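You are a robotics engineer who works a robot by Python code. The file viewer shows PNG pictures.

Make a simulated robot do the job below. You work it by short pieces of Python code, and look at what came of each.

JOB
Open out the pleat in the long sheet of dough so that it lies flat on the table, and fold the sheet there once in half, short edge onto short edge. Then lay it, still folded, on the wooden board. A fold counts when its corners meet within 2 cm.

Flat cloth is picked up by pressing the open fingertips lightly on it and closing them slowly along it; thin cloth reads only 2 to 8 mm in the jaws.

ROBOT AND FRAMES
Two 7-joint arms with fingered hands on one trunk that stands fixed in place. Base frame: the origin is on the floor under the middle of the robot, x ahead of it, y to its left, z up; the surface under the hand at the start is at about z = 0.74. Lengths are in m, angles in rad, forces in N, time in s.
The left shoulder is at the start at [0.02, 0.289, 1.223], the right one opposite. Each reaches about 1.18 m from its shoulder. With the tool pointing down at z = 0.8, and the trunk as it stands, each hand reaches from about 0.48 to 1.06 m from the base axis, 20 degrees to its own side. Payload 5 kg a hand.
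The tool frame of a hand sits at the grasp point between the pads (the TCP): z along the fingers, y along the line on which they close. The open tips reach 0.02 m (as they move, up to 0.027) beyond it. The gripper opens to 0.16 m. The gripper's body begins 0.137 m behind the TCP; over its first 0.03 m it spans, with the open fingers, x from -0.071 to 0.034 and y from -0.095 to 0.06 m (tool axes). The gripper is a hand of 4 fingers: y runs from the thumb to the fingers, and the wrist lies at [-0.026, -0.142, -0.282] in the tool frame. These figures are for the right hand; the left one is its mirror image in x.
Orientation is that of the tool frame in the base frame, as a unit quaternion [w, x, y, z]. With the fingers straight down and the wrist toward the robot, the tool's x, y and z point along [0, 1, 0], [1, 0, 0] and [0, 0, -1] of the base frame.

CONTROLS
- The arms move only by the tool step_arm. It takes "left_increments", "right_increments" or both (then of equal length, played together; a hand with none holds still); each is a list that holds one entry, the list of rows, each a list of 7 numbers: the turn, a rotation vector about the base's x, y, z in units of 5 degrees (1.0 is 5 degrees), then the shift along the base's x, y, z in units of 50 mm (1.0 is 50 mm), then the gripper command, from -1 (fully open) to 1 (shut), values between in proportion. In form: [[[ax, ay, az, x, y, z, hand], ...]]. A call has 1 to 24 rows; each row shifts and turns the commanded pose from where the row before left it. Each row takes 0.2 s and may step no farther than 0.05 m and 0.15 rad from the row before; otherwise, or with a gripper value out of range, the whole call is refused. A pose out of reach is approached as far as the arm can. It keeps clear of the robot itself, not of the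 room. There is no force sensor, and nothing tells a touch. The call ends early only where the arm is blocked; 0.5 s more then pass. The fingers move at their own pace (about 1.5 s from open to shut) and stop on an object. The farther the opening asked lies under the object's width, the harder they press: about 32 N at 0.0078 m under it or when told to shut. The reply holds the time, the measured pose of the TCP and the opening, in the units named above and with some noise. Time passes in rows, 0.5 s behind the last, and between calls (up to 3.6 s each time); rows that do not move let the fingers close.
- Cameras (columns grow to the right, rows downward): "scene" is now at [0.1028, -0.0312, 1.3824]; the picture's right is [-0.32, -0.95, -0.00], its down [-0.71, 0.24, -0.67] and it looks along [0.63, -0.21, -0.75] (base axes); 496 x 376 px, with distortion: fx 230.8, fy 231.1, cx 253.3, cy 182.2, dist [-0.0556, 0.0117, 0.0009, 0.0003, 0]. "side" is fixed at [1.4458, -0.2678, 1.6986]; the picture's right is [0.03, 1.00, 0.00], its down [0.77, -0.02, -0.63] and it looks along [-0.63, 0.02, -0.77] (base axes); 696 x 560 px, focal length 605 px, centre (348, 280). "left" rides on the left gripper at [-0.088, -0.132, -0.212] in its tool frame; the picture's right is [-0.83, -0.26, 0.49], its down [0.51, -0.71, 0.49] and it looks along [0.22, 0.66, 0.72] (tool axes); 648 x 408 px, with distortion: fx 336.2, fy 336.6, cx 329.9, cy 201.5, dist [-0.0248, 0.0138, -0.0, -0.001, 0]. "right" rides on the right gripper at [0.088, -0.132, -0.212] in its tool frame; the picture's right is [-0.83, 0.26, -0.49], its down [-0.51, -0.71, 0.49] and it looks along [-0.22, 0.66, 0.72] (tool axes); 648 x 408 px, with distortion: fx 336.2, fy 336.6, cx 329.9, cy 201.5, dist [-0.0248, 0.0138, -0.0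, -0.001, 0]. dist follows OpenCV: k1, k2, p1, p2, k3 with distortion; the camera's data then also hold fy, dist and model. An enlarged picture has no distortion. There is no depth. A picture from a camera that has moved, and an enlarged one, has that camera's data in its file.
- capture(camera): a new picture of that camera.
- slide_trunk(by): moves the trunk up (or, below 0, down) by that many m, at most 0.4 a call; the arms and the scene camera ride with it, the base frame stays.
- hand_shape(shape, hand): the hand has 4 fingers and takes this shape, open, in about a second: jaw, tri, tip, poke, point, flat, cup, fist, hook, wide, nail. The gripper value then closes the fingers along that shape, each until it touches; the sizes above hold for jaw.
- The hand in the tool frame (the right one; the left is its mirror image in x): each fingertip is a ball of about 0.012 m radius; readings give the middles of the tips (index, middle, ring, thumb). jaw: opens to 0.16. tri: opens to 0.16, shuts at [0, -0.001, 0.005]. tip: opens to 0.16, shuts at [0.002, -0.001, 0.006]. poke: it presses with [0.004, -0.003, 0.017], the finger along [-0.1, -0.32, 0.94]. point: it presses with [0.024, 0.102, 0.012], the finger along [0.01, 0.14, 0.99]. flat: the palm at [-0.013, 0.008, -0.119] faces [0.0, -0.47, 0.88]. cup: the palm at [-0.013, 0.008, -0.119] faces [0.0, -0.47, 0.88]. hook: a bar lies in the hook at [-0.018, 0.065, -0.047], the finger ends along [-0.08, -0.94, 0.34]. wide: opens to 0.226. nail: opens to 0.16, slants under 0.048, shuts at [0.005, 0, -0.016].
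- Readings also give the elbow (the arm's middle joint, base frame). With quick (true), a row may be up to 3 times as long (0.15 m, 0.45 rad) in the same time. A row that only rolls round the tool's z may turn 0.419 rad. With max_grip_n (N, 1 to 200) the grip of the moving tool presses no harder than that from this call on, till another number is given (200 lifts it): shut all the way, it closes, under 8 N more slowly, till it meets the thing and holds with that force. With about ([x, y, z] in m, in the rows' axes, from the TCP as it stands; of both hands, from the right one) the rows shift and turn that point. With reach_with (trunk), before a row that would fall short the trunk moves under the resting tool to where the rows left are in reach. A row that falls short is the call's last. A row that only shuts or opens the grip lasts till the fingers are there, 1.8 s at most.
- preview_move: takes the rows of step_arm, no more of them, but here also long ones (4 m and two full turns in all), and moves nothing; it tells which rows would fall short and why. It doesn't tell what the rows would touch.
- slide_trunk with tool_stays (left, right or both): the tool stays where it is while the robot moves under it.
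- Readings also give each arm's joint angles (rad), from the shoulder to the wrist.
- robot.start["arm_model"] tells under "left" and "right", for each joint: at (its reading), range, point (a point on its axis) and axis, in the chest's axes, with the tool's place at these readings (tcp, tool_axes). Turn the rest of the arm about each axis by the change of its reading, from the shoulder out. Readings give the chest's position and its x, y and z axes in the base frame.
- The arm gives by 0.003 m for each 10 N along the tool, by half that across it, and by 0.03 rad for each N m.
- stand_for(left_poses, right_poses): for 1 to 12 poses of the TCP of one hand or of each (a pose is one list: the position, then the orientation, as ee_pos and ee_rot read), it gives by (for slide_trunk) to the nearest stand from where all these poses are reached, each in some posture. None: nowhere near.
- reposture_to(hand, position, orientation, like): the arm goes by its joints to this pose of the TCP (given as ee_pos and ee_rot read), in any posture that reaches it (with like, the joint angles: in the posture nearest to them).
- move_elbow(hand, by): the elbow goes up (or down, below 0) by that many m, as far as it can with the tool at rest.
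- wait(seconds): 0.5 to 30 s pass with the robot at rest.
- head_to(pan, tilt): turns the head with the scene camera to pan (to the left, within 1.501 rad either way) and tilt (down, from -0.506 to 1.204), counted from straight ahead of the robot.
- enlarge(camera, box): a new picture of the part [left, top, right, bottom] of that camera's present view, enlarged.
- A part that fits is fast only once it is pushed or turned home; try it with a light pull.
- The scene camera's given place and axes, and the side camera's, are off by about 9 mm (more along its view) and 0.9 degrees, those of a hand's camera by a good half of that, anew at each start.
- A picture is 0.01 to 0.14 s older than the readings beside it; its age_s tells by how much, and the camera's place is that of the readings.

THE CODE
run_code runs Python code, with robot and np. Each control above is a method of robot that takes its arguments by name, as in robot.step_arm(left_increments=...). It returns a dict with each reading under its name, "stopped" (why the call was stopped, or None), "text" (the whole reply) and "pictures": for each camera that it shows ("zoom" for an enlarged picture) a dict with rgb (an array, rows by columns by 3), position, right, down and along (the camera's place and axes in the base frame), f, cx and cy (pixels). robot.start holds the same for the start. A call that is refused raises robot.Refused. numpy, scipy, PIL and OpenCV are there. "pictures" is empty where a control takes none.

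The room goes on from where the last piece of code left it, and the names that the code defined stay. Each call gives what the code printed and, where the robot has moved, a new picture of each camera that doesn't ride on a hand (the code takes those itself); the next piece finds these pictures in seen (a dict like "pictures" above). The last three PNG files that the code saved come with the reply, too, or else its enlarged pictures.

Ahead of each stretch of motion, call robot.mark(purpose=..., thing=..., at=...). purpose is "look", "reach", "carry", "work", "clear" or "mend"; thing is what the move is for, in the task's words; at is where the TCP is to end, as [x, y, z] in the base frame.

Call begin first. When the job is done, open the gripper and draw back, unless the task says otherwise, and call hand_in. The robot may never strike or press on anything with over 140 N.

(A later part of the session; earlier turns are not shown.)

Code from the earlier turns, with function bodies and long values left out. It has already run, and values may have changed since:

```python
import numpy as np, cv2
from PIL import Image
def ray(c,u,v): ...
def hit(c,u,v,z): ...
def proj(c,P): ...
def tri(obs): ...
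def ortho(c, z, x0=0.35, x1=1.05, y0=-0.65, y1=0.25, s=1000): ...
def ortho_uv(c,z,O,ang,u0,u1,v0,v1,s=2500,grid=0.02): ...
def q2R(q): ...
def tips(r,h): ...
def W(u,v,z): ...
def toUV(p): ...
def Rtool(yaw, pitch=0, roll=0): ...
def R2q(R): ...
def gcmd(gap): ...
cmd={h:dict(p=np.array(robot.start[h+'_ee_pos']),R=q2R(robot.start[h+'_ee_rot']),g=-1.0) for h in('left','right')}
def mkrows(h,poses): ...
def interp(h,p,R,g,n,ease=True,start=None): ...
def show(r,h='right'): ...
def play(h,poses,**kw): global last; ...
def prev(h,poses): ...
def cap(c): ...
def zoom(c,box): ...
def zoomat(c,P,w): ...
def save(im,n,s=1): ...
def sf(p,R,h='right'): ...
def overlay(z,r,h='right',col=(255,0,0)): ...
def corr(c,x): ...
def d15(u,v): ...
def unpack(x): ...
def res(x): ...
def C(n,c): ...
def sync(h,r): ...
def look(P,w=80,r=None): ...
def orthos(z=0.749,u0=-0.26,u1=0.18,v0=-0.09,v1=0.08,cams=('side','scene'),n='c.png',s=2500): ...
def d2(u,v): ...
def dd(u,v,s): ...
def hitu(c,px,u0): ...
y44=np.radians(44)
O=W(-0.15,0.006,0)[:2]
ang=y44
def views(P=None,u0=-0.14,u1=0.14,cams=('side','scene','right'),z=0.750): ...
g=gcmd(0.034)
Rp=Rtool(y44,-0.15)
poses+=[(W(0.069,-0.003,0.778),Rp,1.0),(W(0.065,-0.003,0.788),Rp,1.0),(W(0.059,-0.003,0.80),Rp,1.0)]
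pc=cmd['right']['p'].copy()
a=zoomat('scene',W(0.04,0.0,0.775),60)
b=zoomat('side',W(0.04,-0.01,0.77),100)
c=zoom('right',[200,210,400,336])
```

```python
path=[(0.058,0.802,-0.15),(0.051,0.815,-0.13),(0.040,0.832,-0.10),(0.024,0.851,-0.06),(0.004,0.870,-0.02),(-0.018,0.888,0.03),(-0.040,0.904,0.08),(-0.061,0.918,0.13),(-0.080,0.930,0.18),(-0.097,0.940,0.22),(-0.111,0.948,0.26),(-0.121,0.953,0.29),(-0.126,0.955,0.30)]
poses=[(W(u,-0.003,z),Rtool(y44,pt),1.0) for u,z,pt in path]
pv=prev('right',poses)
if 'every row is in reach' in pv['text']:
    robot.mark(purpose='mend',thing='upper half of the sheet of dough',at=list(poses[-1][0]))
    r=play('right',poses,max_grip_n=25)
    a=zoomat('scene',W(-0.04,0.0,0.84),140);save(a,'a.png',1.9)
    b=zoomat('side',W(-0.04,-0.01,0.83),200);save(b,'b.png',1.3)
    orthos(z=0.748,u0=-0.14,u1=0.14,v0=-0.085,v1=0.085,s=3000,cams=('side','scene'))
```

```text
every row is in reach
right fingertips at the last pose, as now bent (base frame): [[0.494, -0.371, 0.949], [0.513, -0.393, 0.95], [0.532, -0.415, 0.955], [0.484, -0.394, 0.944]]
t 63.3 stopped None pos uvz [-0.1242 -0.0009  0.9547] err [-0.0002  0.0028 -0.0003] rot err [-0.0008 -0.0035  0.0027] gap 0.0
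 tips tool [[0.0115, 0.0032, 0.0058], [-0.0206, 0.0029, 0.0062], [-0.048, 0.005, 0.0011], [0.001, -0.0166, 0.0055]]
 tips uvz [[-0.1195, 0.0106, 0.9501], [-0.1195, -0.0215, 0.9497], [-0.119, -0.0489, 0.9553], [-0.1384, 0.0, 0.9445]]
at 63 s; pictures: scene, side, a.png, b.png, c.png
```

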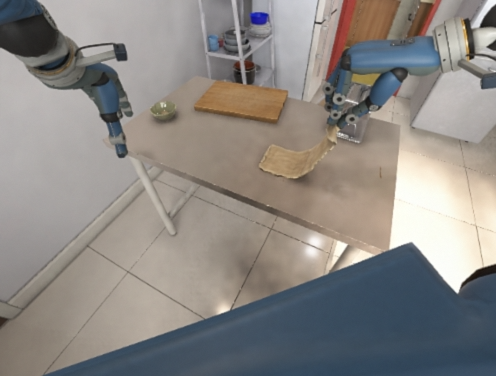

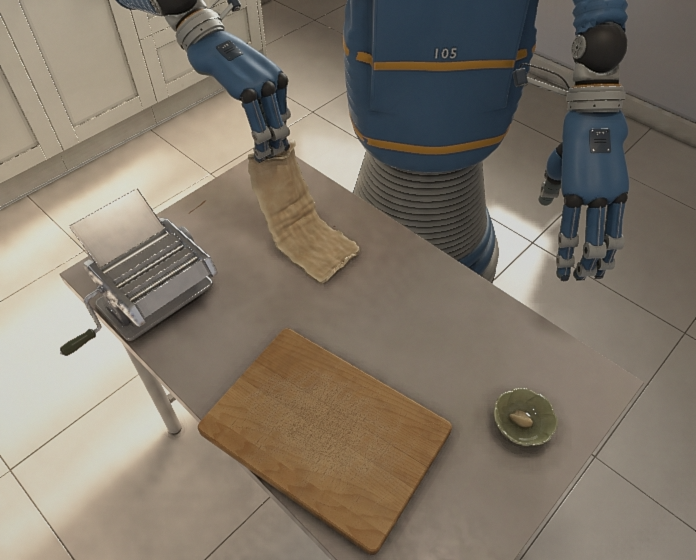

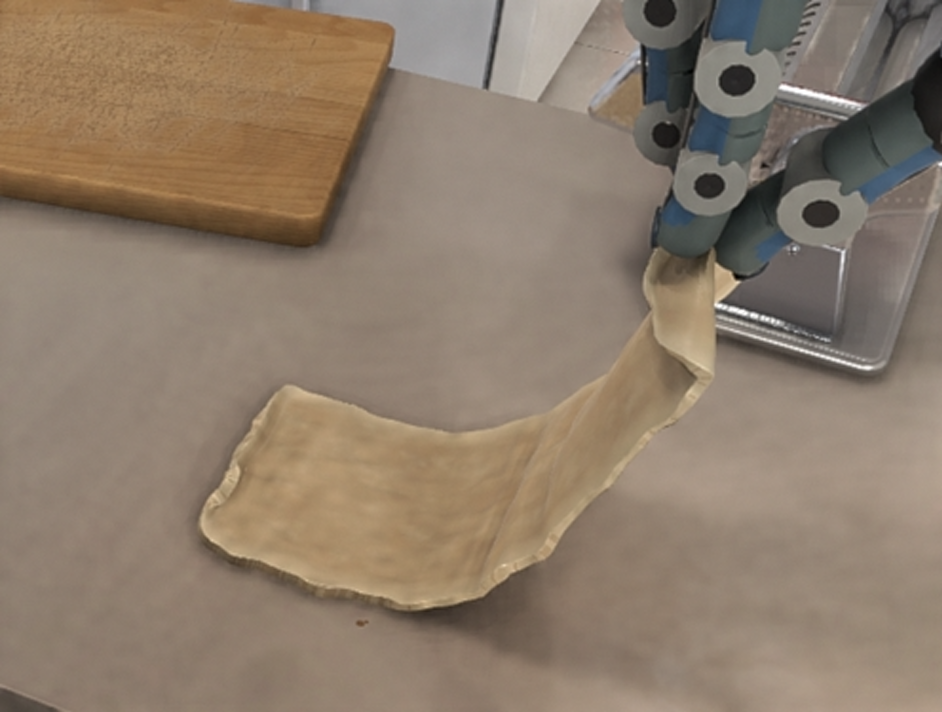

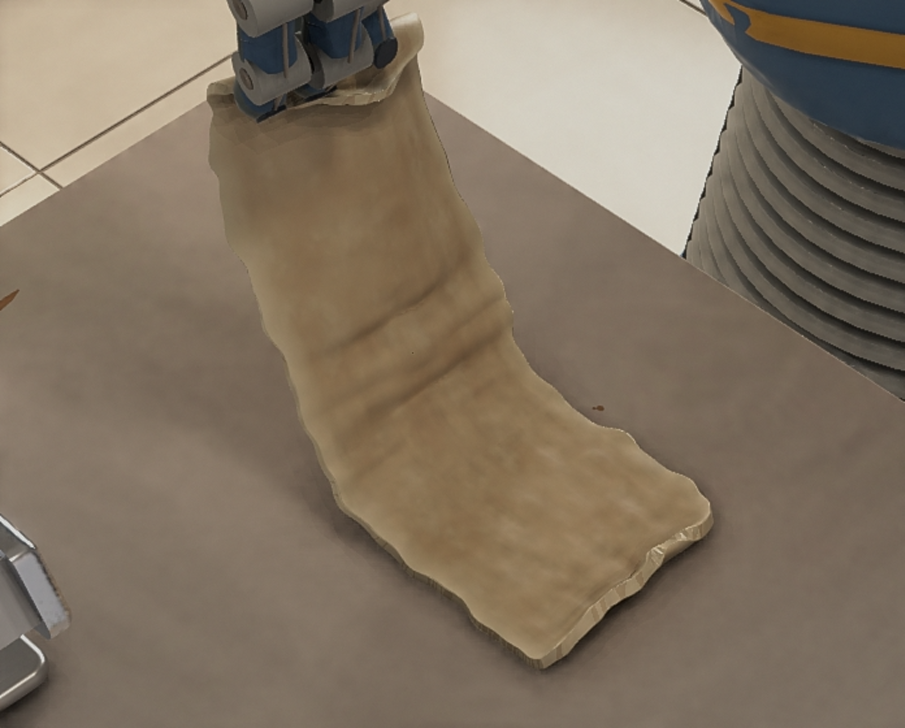

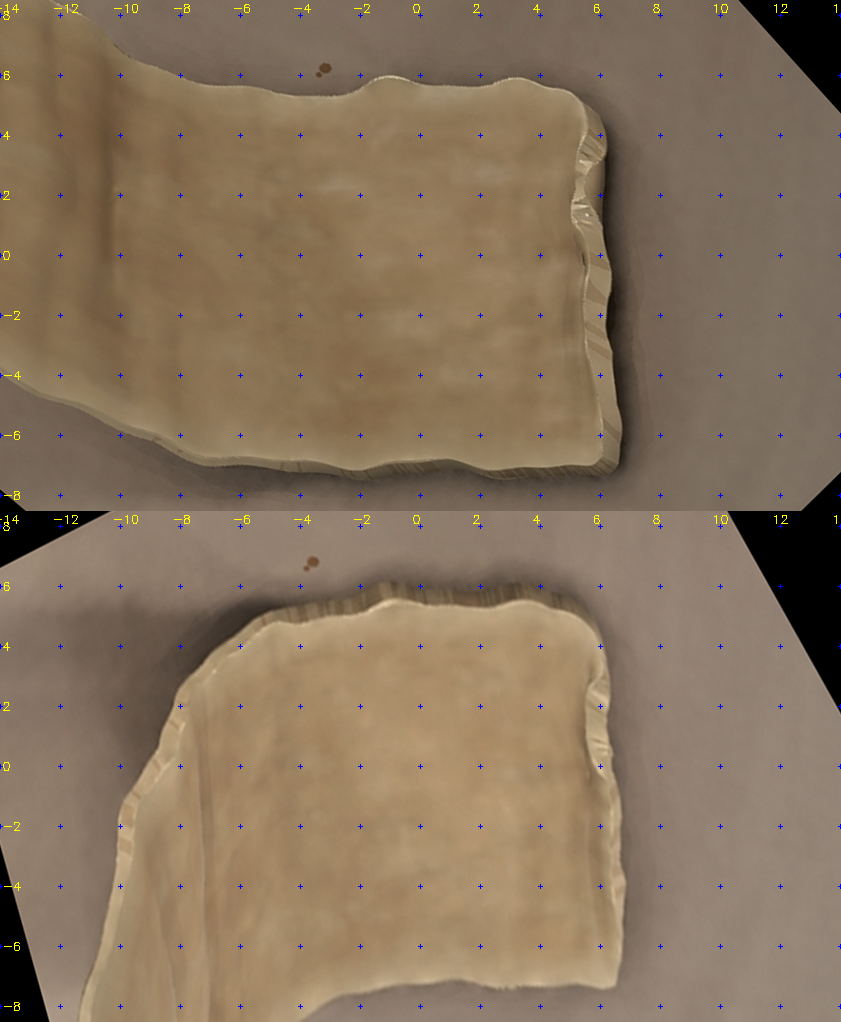

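```python
path=[(-0.124,0.950,0.29),(-0.119,0.941,0.26),(-0.111,0.931,0.22),(-0.100,0.921,0.18),(-0.086,0.910,0.13),(-0.071,0.898,0.08),(-0.055,0.885,0.04),(-0.040,0.871,0.0),(-0.026,0.857,-0.04),(-0.015,0.845,-0.07),(-0.008,0.837,-0.09)]
poses=[(W(u,-0.005,z),Rtool(y44+0.01,pt),1.0) for u,z,pt in path]
robot.mark(purpose='work',thing='fold of the sheet of dough, short edge onto short edge',at=list(W(0.044,-0.005,0.764)))
r=play('right',poses)
a=zoomat('scene',W(-0.02,0.0,0.78),100);save(a,'a.png',1.9)
b=zoomat('side',W(-0.02,-0.01,0.78),150);save(b,'b.png',1.3)
orthos(z=0.750,u0=-0.14,u1=0.14,v0=-0.085,v1=0.085,s=3000,cams=('side','scene'))
```

```text
t 66.2 stopped None pos uvz [-0.0076 -0.0015  0.8343] err [-0.0022  0.0028 -0.0027] rot err [-0.0021  0.0025  0.0062] gap 0.0
 tips tool [[0.0115, 0.0032, 0.0058], [-0.0197, 0.0033, 0.0051], [-0.048, 0.005, 0.0011], [0.0004, -0.0167, 0.0052]]
 tips uvz [[-0.0051, 0.0101, 0.8282], [-0.0044, -0.0211, 0.8289], [-0.0019, -0.0494, 0.8327], [-0.0247, -0.0013, 0.8307]]
at 66 s; pictures: scene, side, a.png, b.png, c.png
```

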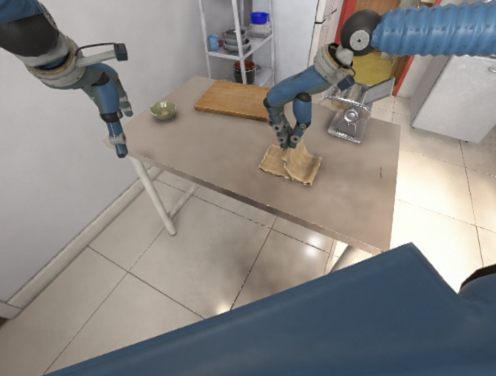

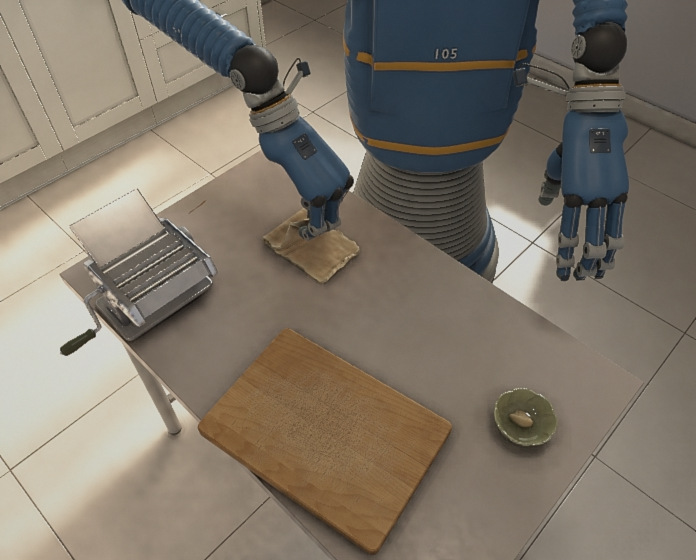

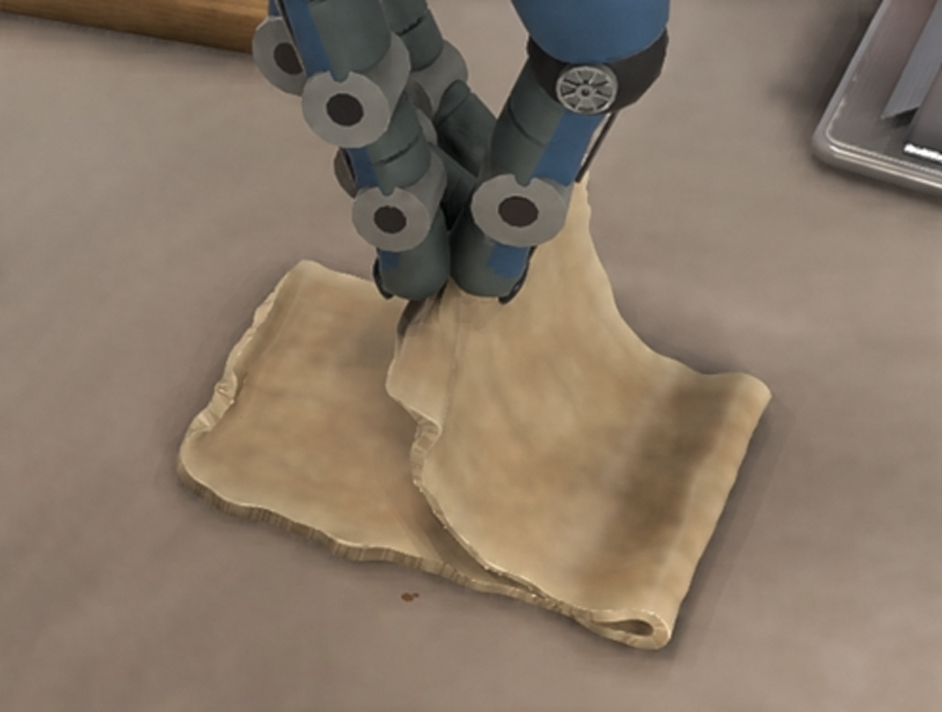

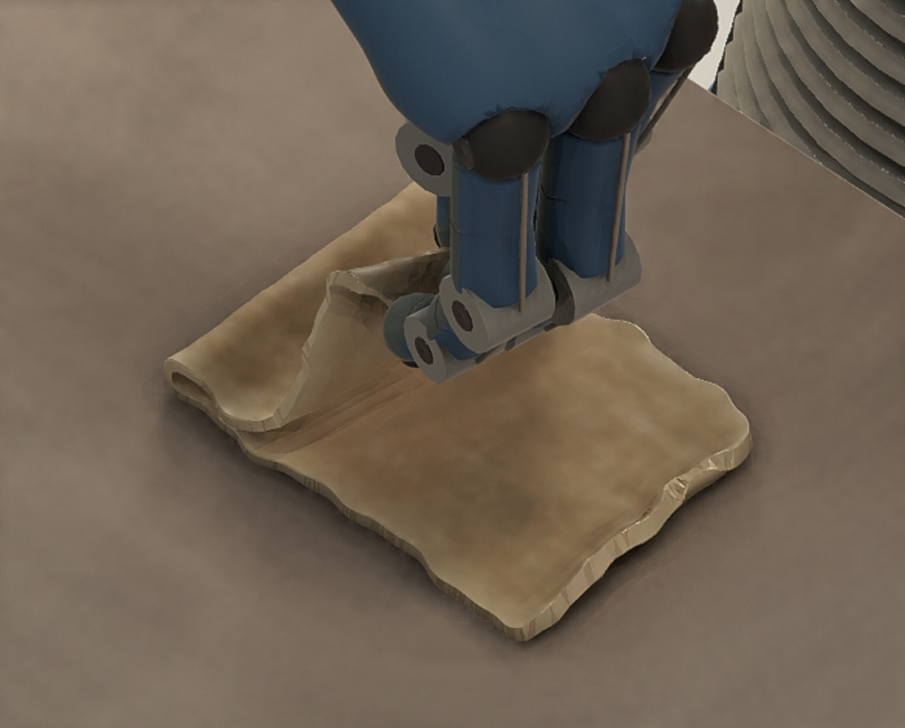

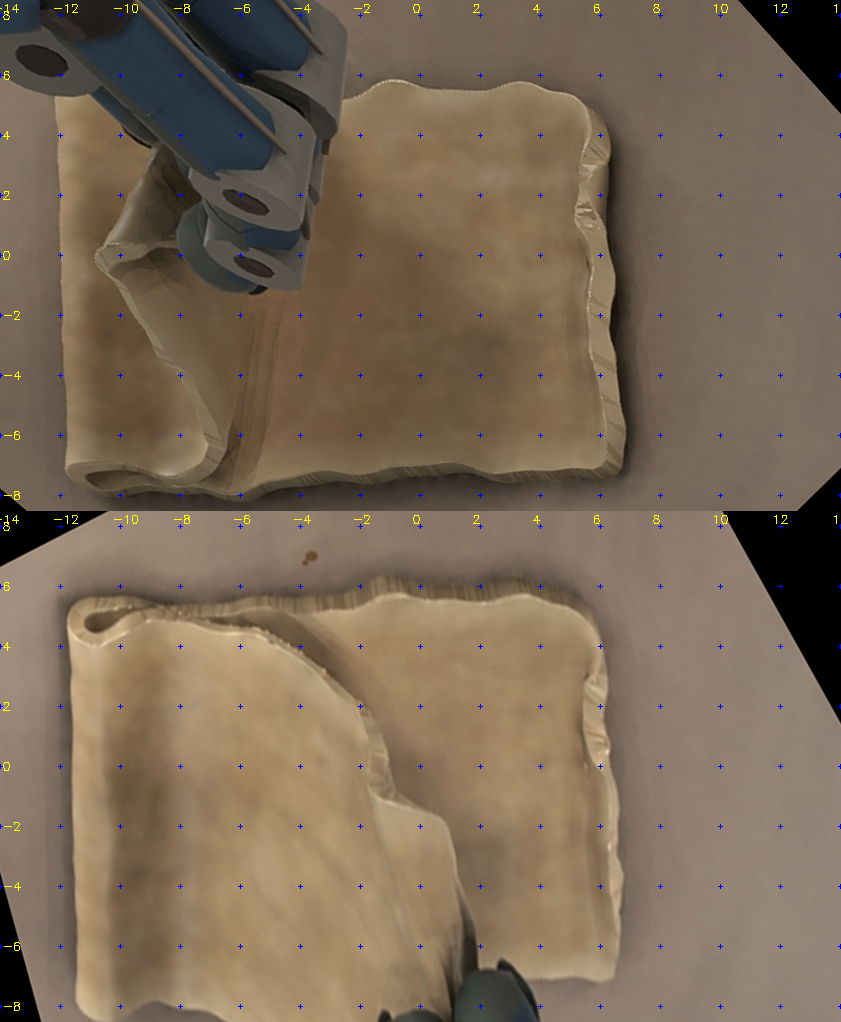

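```python
path=[(-0.003,0.839,-0.09),(0.003,0.840,-0.10),(0.008,0.840,-0.10),(0.012,0.839,-0.11),(0.015,0.837,-0.11)]
poses=[(W(u,-0.005,z),Rtool(y44+0.01,pt),1.0) for u,z,pt in path]
r=play('right',poses)
a=zoomat('scene',W(-0.02,0.0,0.78),100);save(a,'a.png',1.9)
b=zoomat('side',W(-0.02,-0.01,0.78),150);save(b,'b.png',1.3)
orthos(z=0.750,u0=-0.14,u1=0.14,v0=-0.085,v1=0.085,s=3000,cams=('side','scene'))
```

```text
t 67.7 stopped None pos uvz [ 0.0146 -0.002   0.8353] err [-0.0024  0.0019 -0.0017] rot err [ 0.0007 -0.0025  0.0081] gap 0.0
 tips tool [[0.0115, 0.0032, 0.0058], [-0.0197, 0.0033, 0.0051], [-0.048, 0.005, 0.0011], [0.0004, -0.0167, 0.0052]]
 tips uvz [[0.0169, 0.0095, 0.8292], [0.0177, -0.0216, 0.8299], [0.0203, -0.0499, 0.8337], [-0.0026, -0.0019, 0.8319]]
at 68 s; pictures: scene, side, a.png, b.png, c.png
```

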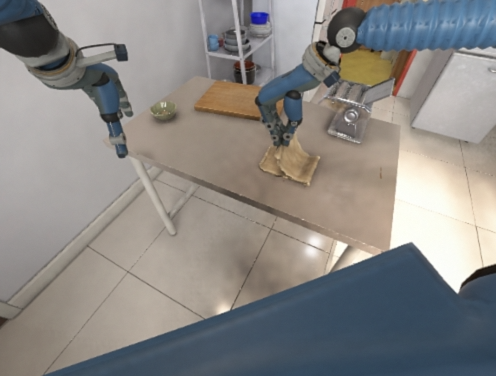

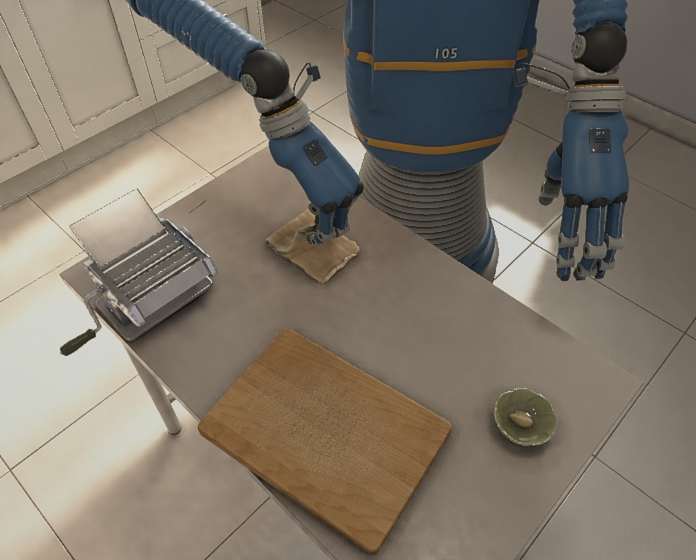

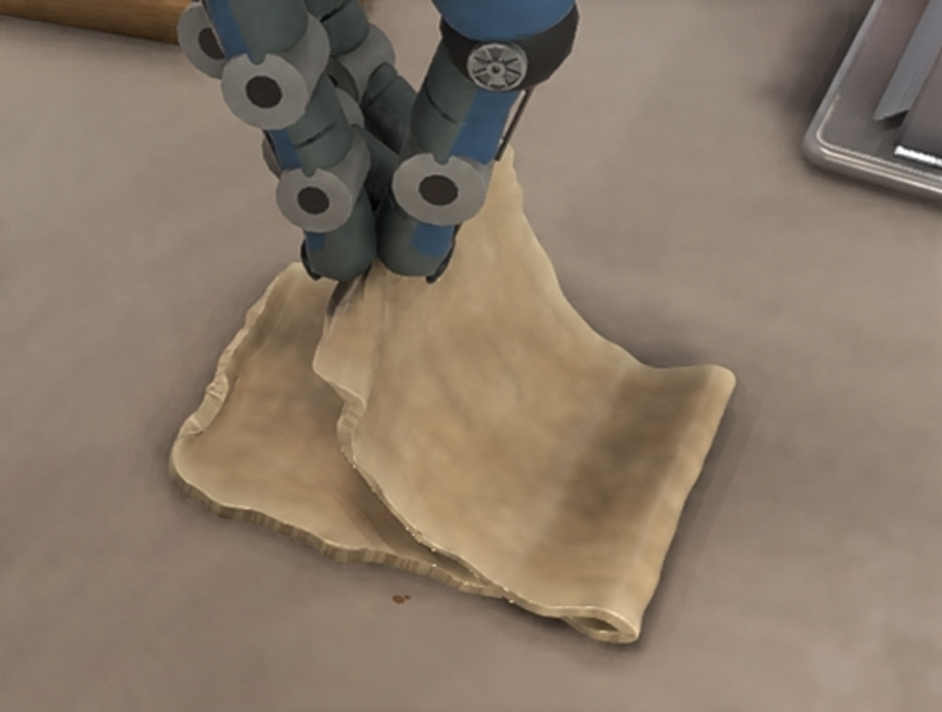

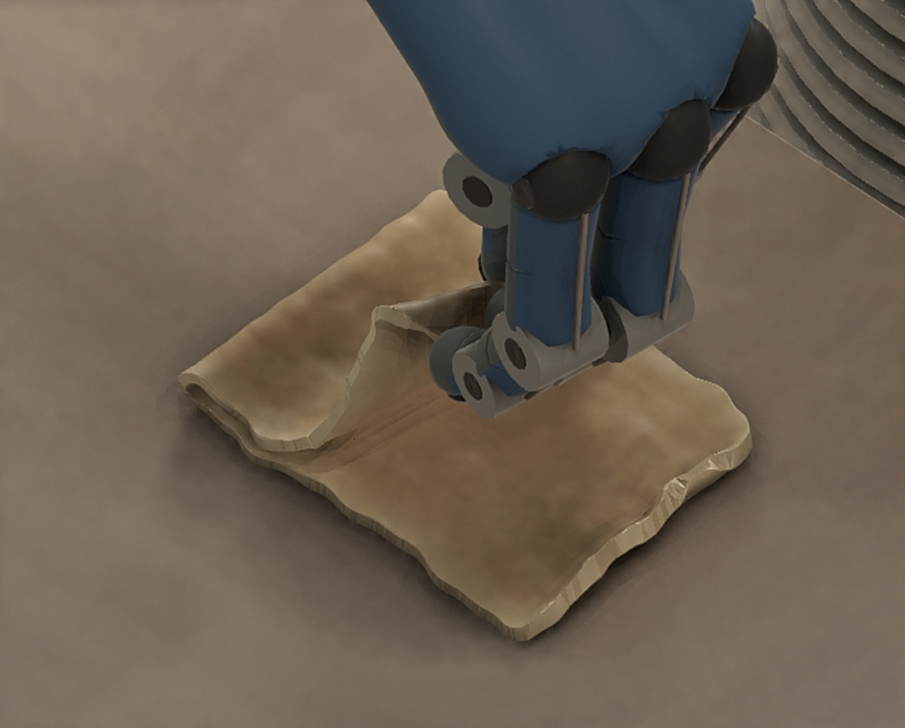

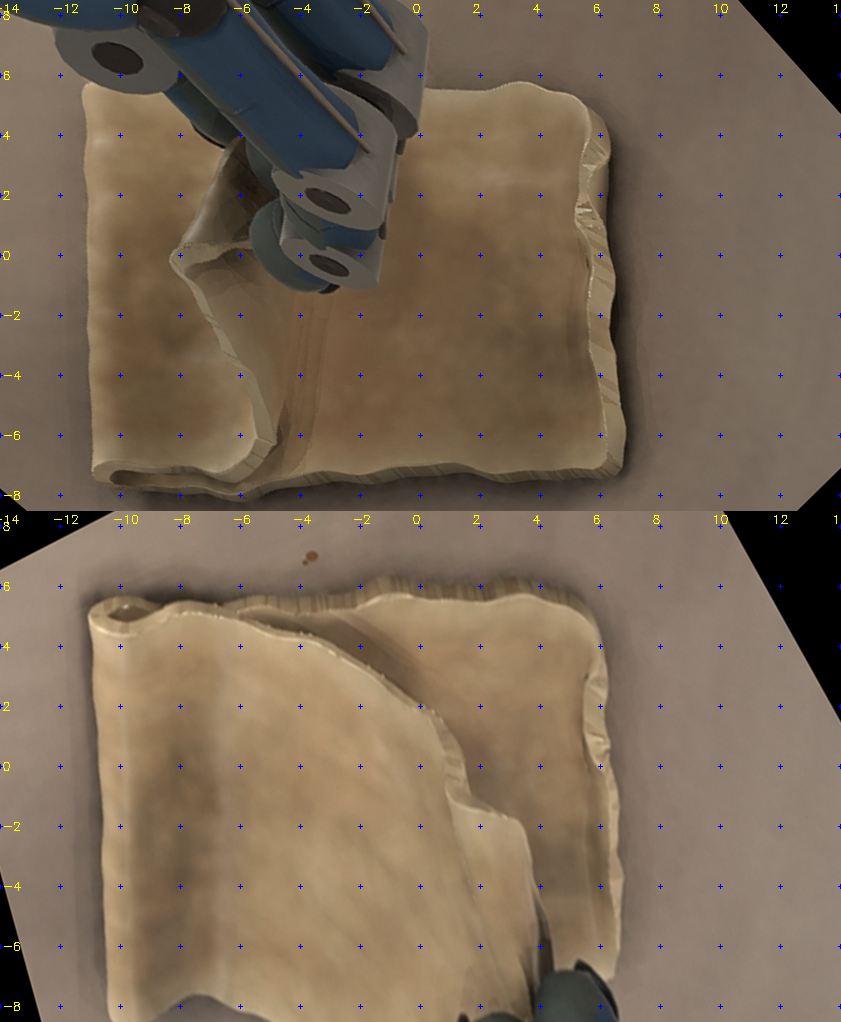

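```python
path=[(0.020,0.831,-0.09),(0.027,0.819,-0.05),(0.033,0.807,0.0),(0.038,0.796,0.05),(0.041,0.786,0.10),(0.043,0.779,0.14),(0.0435,0.7745,0.15)]
poses=[(W(u,-0.005,z),Rtool(y44+0.01,pt),1.0) for u,z,pt in path]
r=play('right',poses)
a=zoomat('scene',W(0.02,0.0,0.765),70);save(a,'a.png',1.6)
poses=[(W(0.046,-0.005,0.776),Rtool(y44+0.01,0.15),gcmd(0.008)),(W(0.051,-0.005,0.778),Rtool(y44+0.01,0.14),gcmd(0.018)),(W(0.053,-0.005,0.783),Rtool(y44+0.01,0.12),gcmd(0.028)),(W(0.050,-0.005,0.79),Rtool(y44+0.01,0.08),gcmd(0.034))]
r=play('right',poses)
b=zoomat('scene',W(0.02,0.0,0.765),70);save(b,'b.png',1.8)
c=zoomat('side',W(0.02,-0.01,0.76),110);d=zoom('right',[180,190,420,341])
save(np.vstack([c['rgb'],cv2.resize(d['rgb'],(696,438))]),'c.png',1.2)
```

```text
t 69.6 stopped None pos uvz [ 0.0451 -0.0044  0.773 ] err [ 0.0007  0.0016 -0.0015] rot err [-0.0008 -0.0005  0.0091] gap 0.0
 tips tool [[0.0115, 0.0032, 0.0058], [-0.0197, 0.0033, 0.0051], [-0.048, 0.005, 0.0011], [0.0004, -0.0167, 0.0052]]
 tips uvz [[0.0489, 0.0072, 0.7677], [0.0495, -0.024, 0.7685], [0.0511, -0.0523, 0.7727], [0.0293, -0.0043, 0.7654]]
t 70.9 stopped None pos uvz [ 0.0513 -0.0023  0.7886] err [-0.0009  0.0028 -0.0014] rot err [ 0.0007 -0.0039  0.0061] gap 0.0345
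 tips tool [[0.0104, 0.0297, 0.0071], [-0.0193, 0.0289, 0.0058], [-0.0483, 0.0303, 0.0], [0.0008, -0.0311, 0.0037]]
 tips uvz [[0.0814, 0.0085, 0.784], [0.0809, -0.0212, 0.7853], [0.0823, -0.0501, 0.7912], [0.0207, -0.0021, 0.7823]]
at 71 s; pictures: scene, side, a.png, b.png, c.png
```

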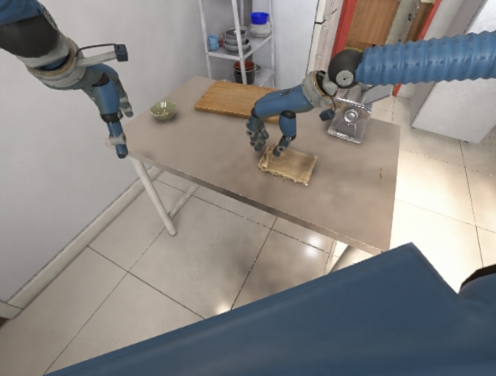

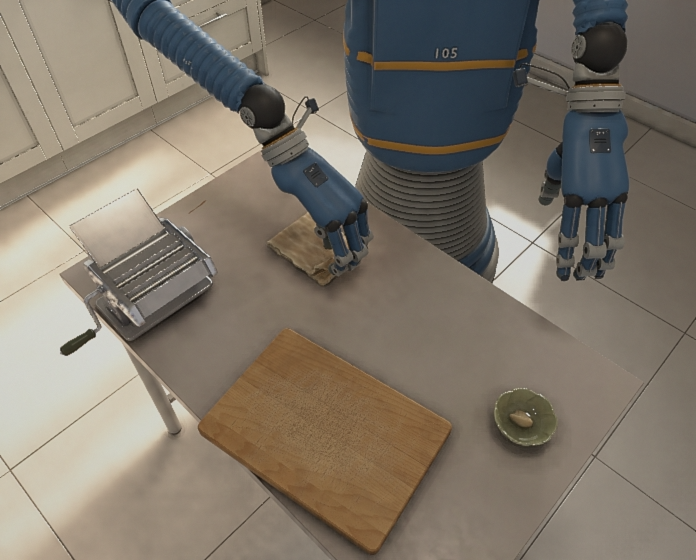

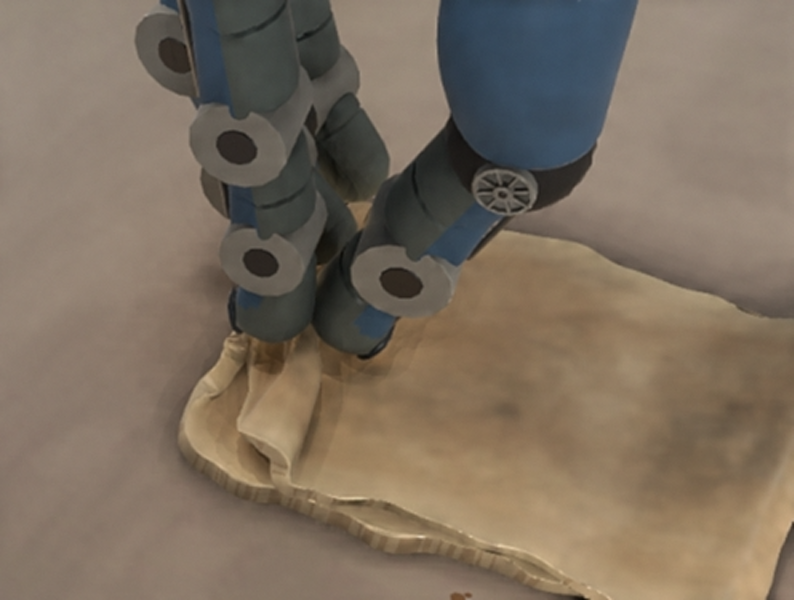

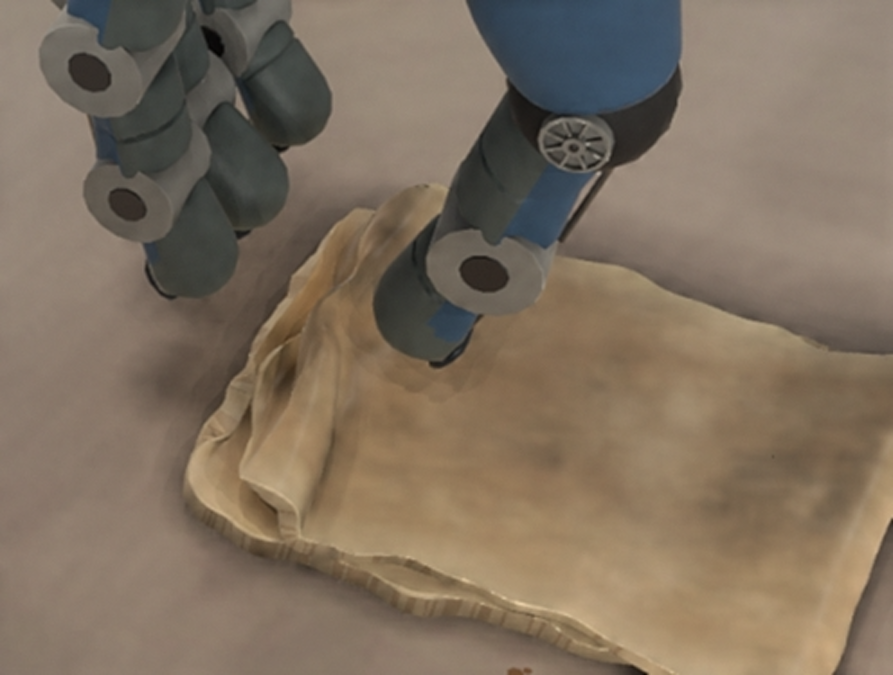

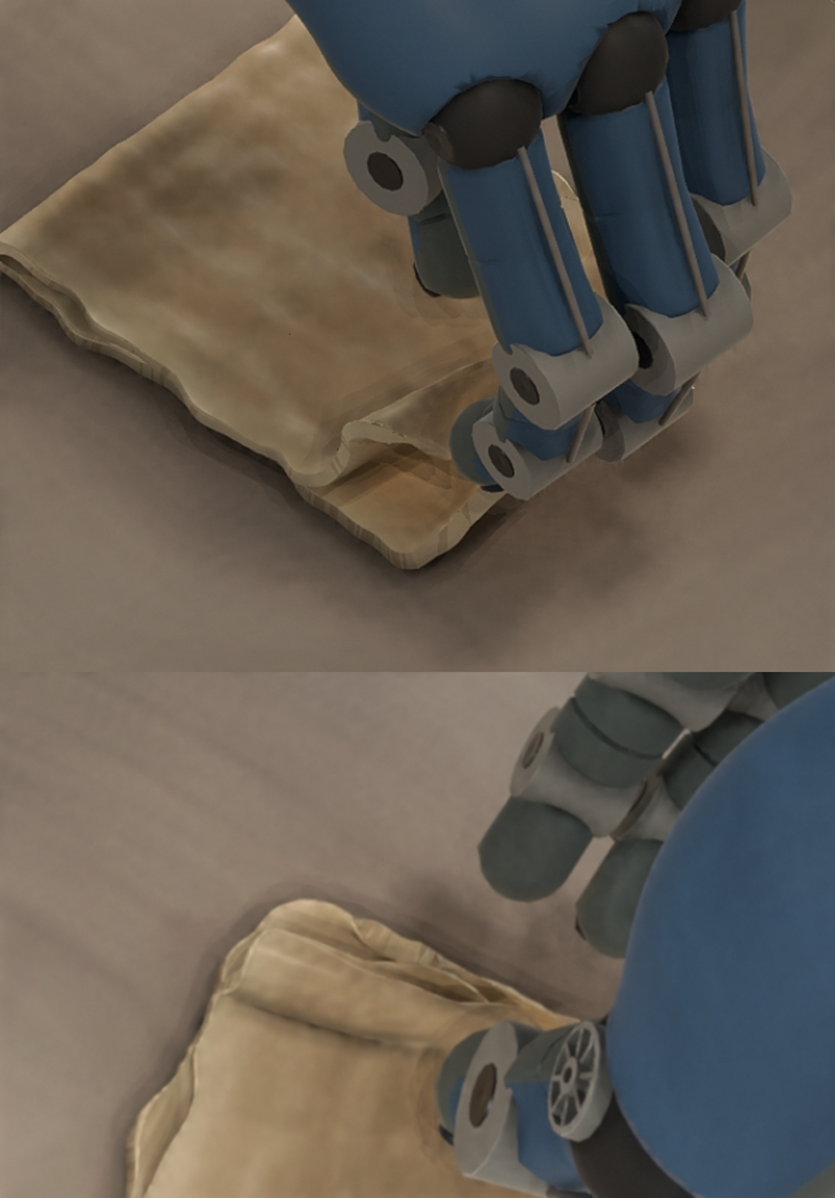

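```python
a=zoomat('scene',W(0.045,0.0,0.758),45);save(a,'a.png',2)
hc=cap('right');u_,v_=proj(C('right',hc),W(0.045,0.005,0.758))[0]
b=zoom('right',[u_-65,v_-41,u_+65,v_+41]);save(b,'b.png',1.6)
orthos(z=0.755,u0=-0.02,u1=0.10,v0=-0.085,v1=0.075,s=4000,cams=('side',),n='t1.png')
orthos(z=0.755,u0=-0.02,u1=0.10,v0=-0.085,v1=0.075,s=4000,cams=('scene',),n='t2.png')
orthos(z=0.755,u0=-0.02,u1=0.10,v0=-0.085,v1=0.075,s=4000,cams=('right',),n='t3.png')
save(np.hstack([np.array(Image.open(f't{i}.png')) for i in(1,2,3)]),'c.png')
save(a,'a.png',2);save(b,'b.png',1.6)
```

```text
at 71 s; pictures: c.png, a.png, b.png
```

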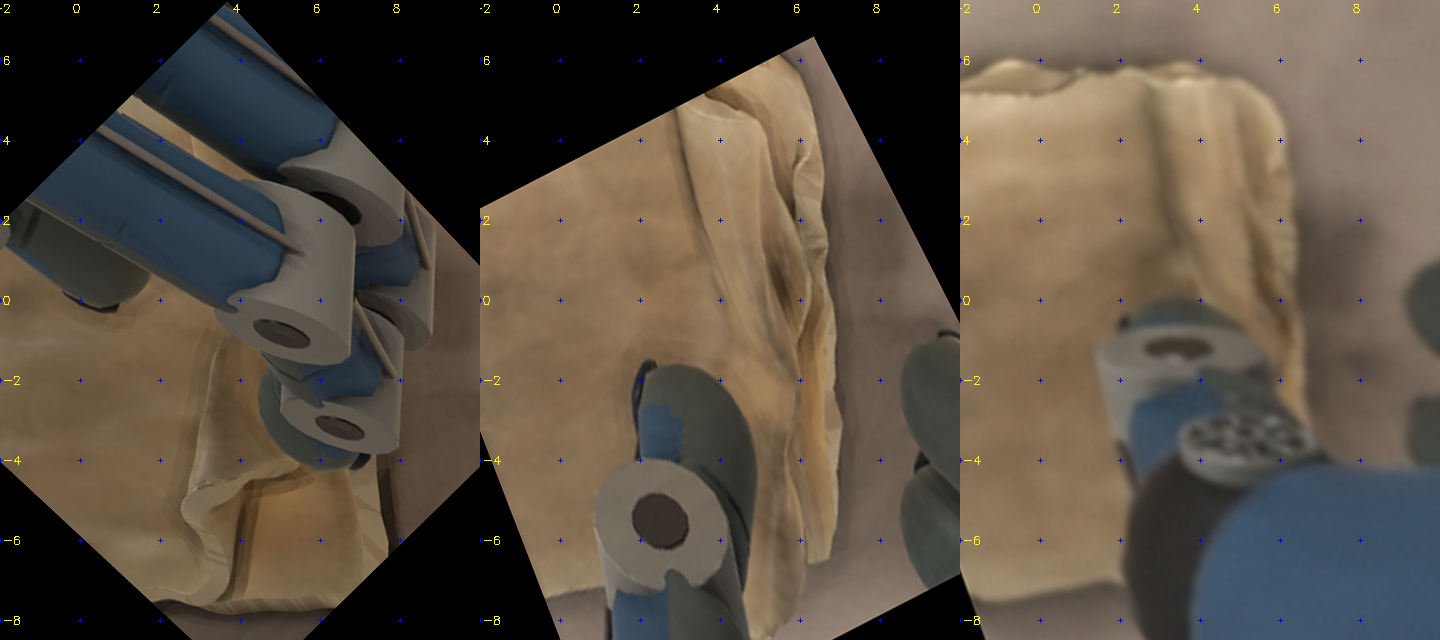

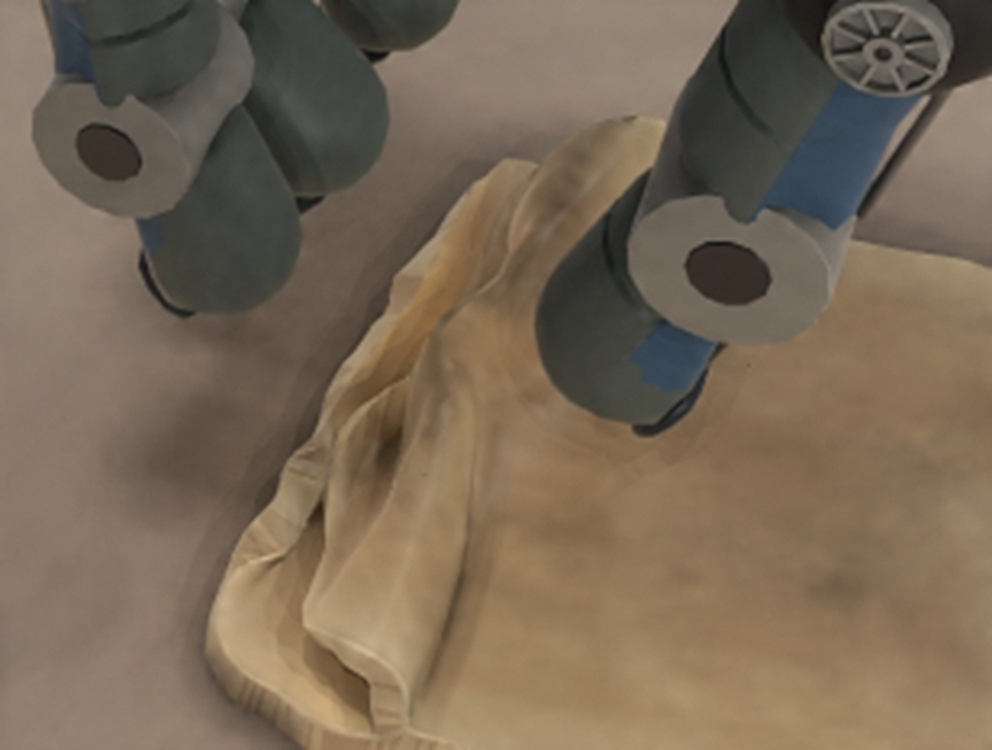

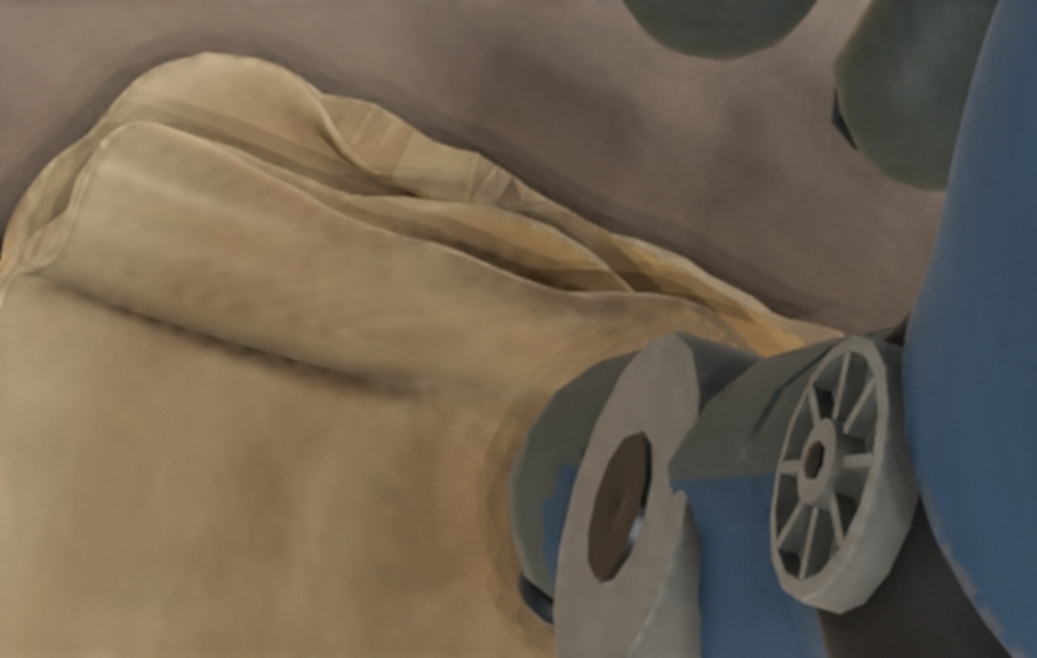

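```python
Rs=Rtool(y44+0.01,0.0)
robot.mark(purpose='work',thing='upper short edge of the sheet of dough, smoothed flat',at=list(W(0.043,-0.003,0.766)))
g=gcmd(0.026)
poses=[(W(0.042,-0.003,0.787),Rtool(y44+0.01,0.04),gcmd(0.028)),(W(0.035,-0.003,0.781),Rs,g),(W(0.032,-0.003,0.774),Rs,g),(W(0.030,-0.003,0.769),Rs,g),(W(0.030,-0.003,0.766),Rs,g)]
r=play('right',poses)
a=zoomat('scene',W(0.045,0.0,0.758),45);save(a,'a.png',1.5)
poses=interp('right',W(0.042,-0.003,0.7655),Rtool(y44+0.01,-0.02),gcmd(0.05),6,ease=False)
r=play('right',poses)
b=zoomat('scene',W(0.045,0.0,0.758),55);save(b,'b.png',1.8)
c=zoomat('side',W(0.03,-0.02,0.755),100);d=zoom('right',[180,190,420,341])
save(np.vstack([c['rgb'],cv2.resize(d['rgb'],(696,438))]),'c.png',1.2)
```

```text
t 72.5 stopped None pos uvz [0.0316 0.0004 0.767 ] err [-0.0012  0.0036  0.001 ] rot err [-0.0034 -0.0029  0.0088] gap 0.0241
 tips tool [[0.0108, 0.0222, 0.0063], [-0.019, 0.0247, 0.006], [-0.0474, 0.0207, -0.0002], [-0.0001, -0.0216, 0.0035]]
 tips uvz [[0.0536, 0.0116, 0.7606], [0.0567, -0.0181, 0.7611], [0.0532, -0.0466, 0.7674], [0.01, -0.0001, 0.7635]]
t 74.5 stopped None pos uvz [ 0.0416 -0.      0.765 ] err [-0.0023  0.0019 -0.0005] rot err [-0.0068  0.0032  0.0062] gap 0.0533
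 tips tool [[0.0093, 0.038, 0.0057], [-0.019, 0.0367, 0.0056], [-0.0492, 0.0389, 0.0003], [-0.0006, -0.0433, 0.0048]]
 tips uvz [[0.0793, 0.0099, 0.7582], [0.0785, -0.0185, 0.7585], [0.0813, -0.0486, 0.7638], [-0.0018, -0.0014, 0.7614]]
at 74 s; pictures: scene, side, a.png, b.png, c.png
```

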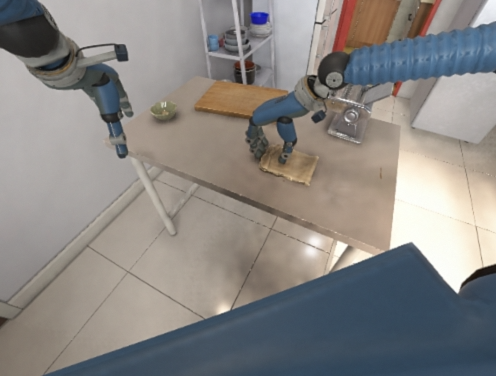

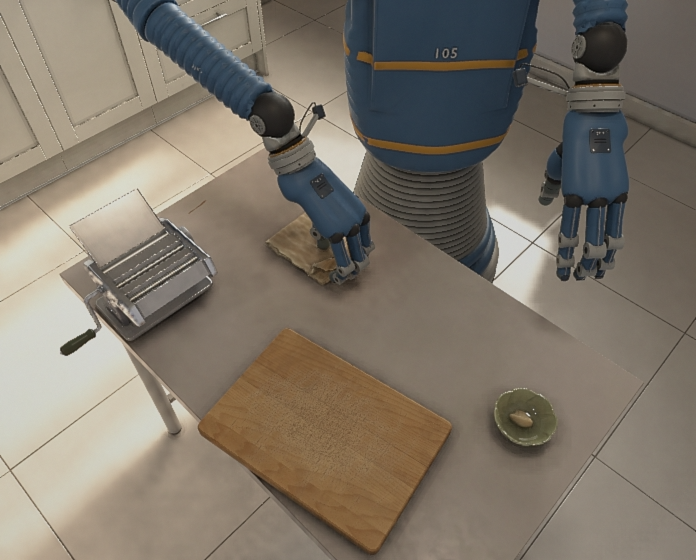

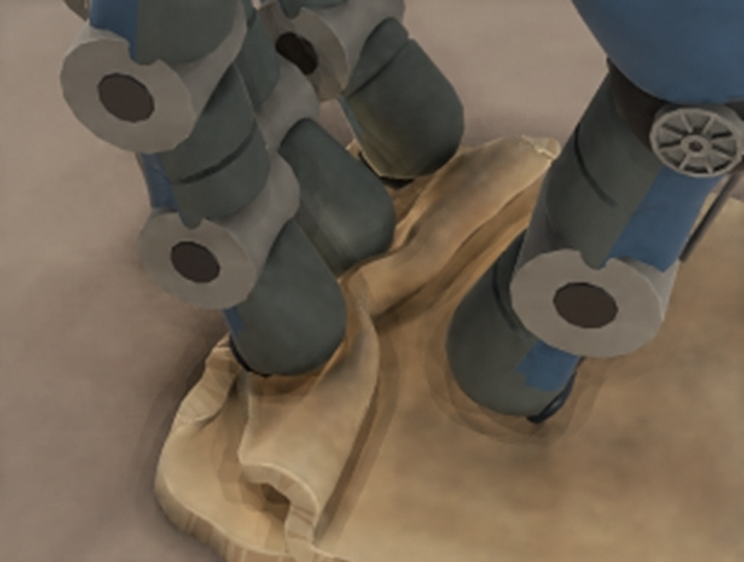

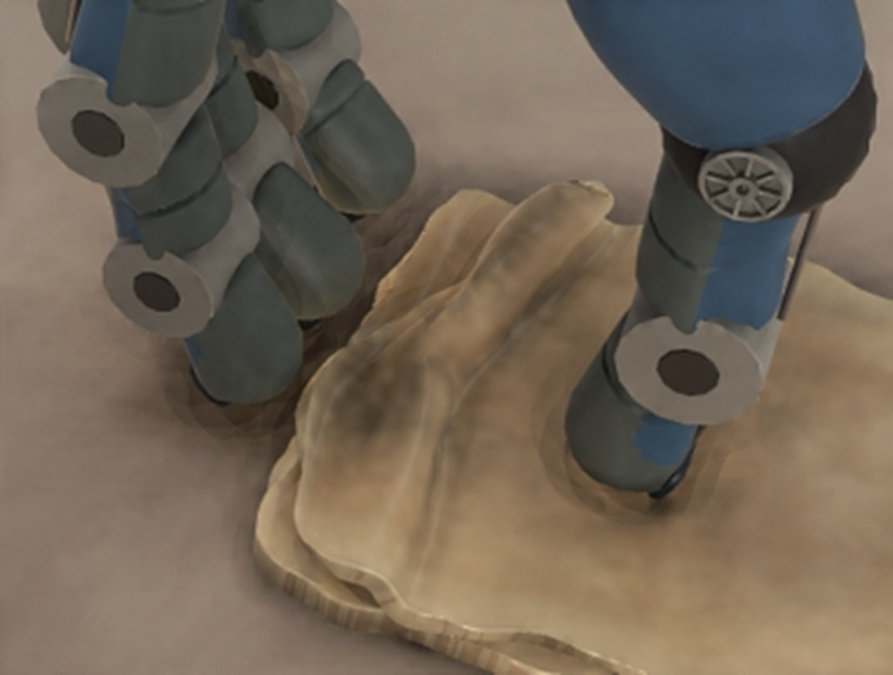

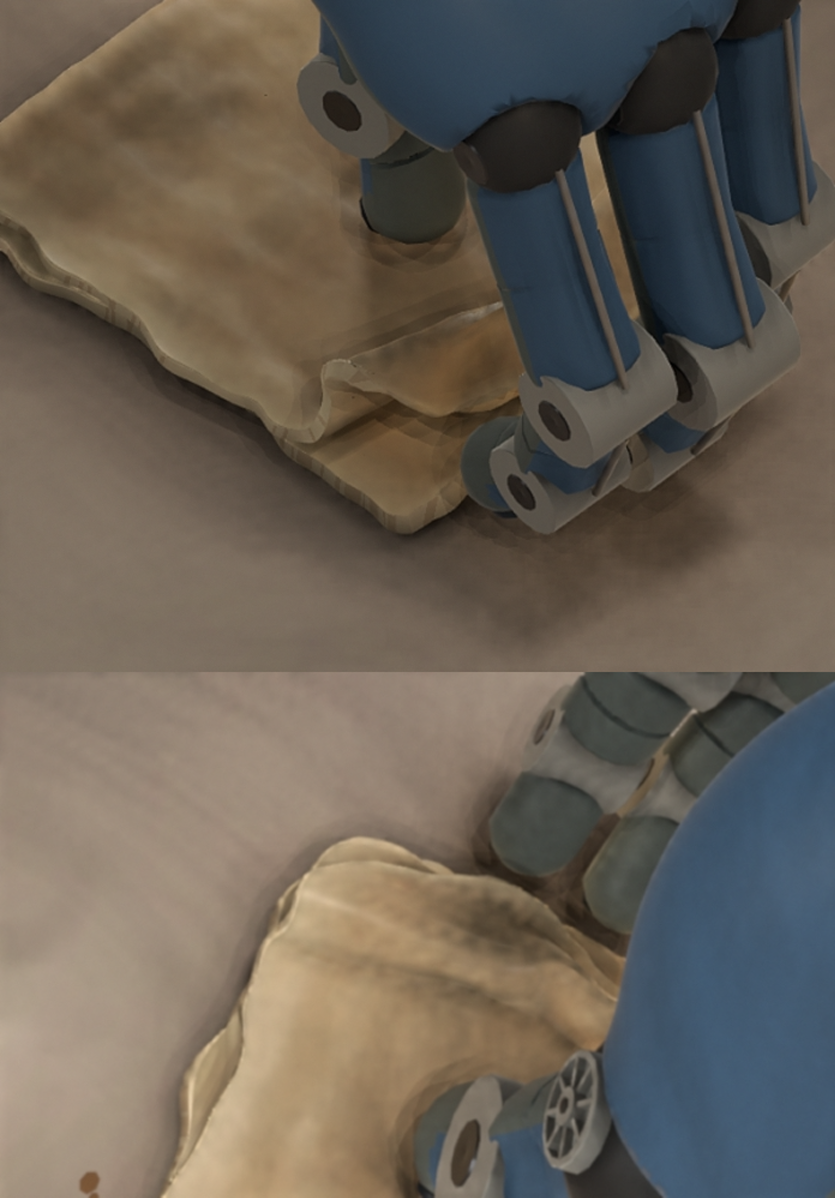

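```python
g0=gcmd(0.05);g=gcmd(0.026)
poses=[(W(0.042,-0.003,0.772),Rtool(y44+0.01,-0.02),g0),(W(0.042,-0.004,0.782),Rs,g0),(W(0.040,-0.012,0.791),Rs,g0),(W(0.033,-0.027,0.793),Rs,gcmd(0.038)),(W(0.027,-0.036,0.790),Rs,g)]
r=play('right',poses)
a=zoomat('scene',W(0.045,-0.01,0.758),55);save(a,'a.png',1.8)
c=zoomat('side',W(0.03,-0.02,0.755),100);d=zoom('right',[170,170,410,321])
save(np.vstack([c['rgb'],cv2.resize(d['rgb'],(696,438))]),'b.png',1.2)
def orth3(z,u0,u1,v0,v1,s=4000,n='c.png',stack=np.hstack,cams=('side','scene','right')):
    ims=[];ctr=W((u0+u1)/2,(v0+v1)/2,z);d=np.hypot(u1-u0,v1-v0)
    for cn in cams:
        p=zoomat(cn,ctr,d*(560 if cn=='side' else 340)) if cn in('side','scene') else cap(cn)
        ims.append(ortho_uv(C(cn,p),z,O,ang,u0,u1,v0,v1,s=s))
    save(stack(ims),n)
orth3(0.752,-0.02,0.10,-0.09,0.075)
```

```text
t 76.1 stopped None pos uvz [ 0.0275 -0.0318  0.7895] err [-0.0026  0.0034 -0.0005] rot err [0.0026 0.0011 0.0088] gap 0.0293
 tips tool [[0.0105, 0.0246, 0.0043], [-0.0193, 0.0268, 0.0052], [-0.0481, 0.026, 0.0006], [0.0012, -0.023, 0.0026]]
 tips uvz [[0.0519, -0.0208, 0.7853], [0.0547, -0.0505, 0.7843], [0.0544, -0.0794, 0.7888], [0.0045, -0.031, 0.7869]]
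at 76 s; pictures: scene, side, a.png, b.png, c.png
```

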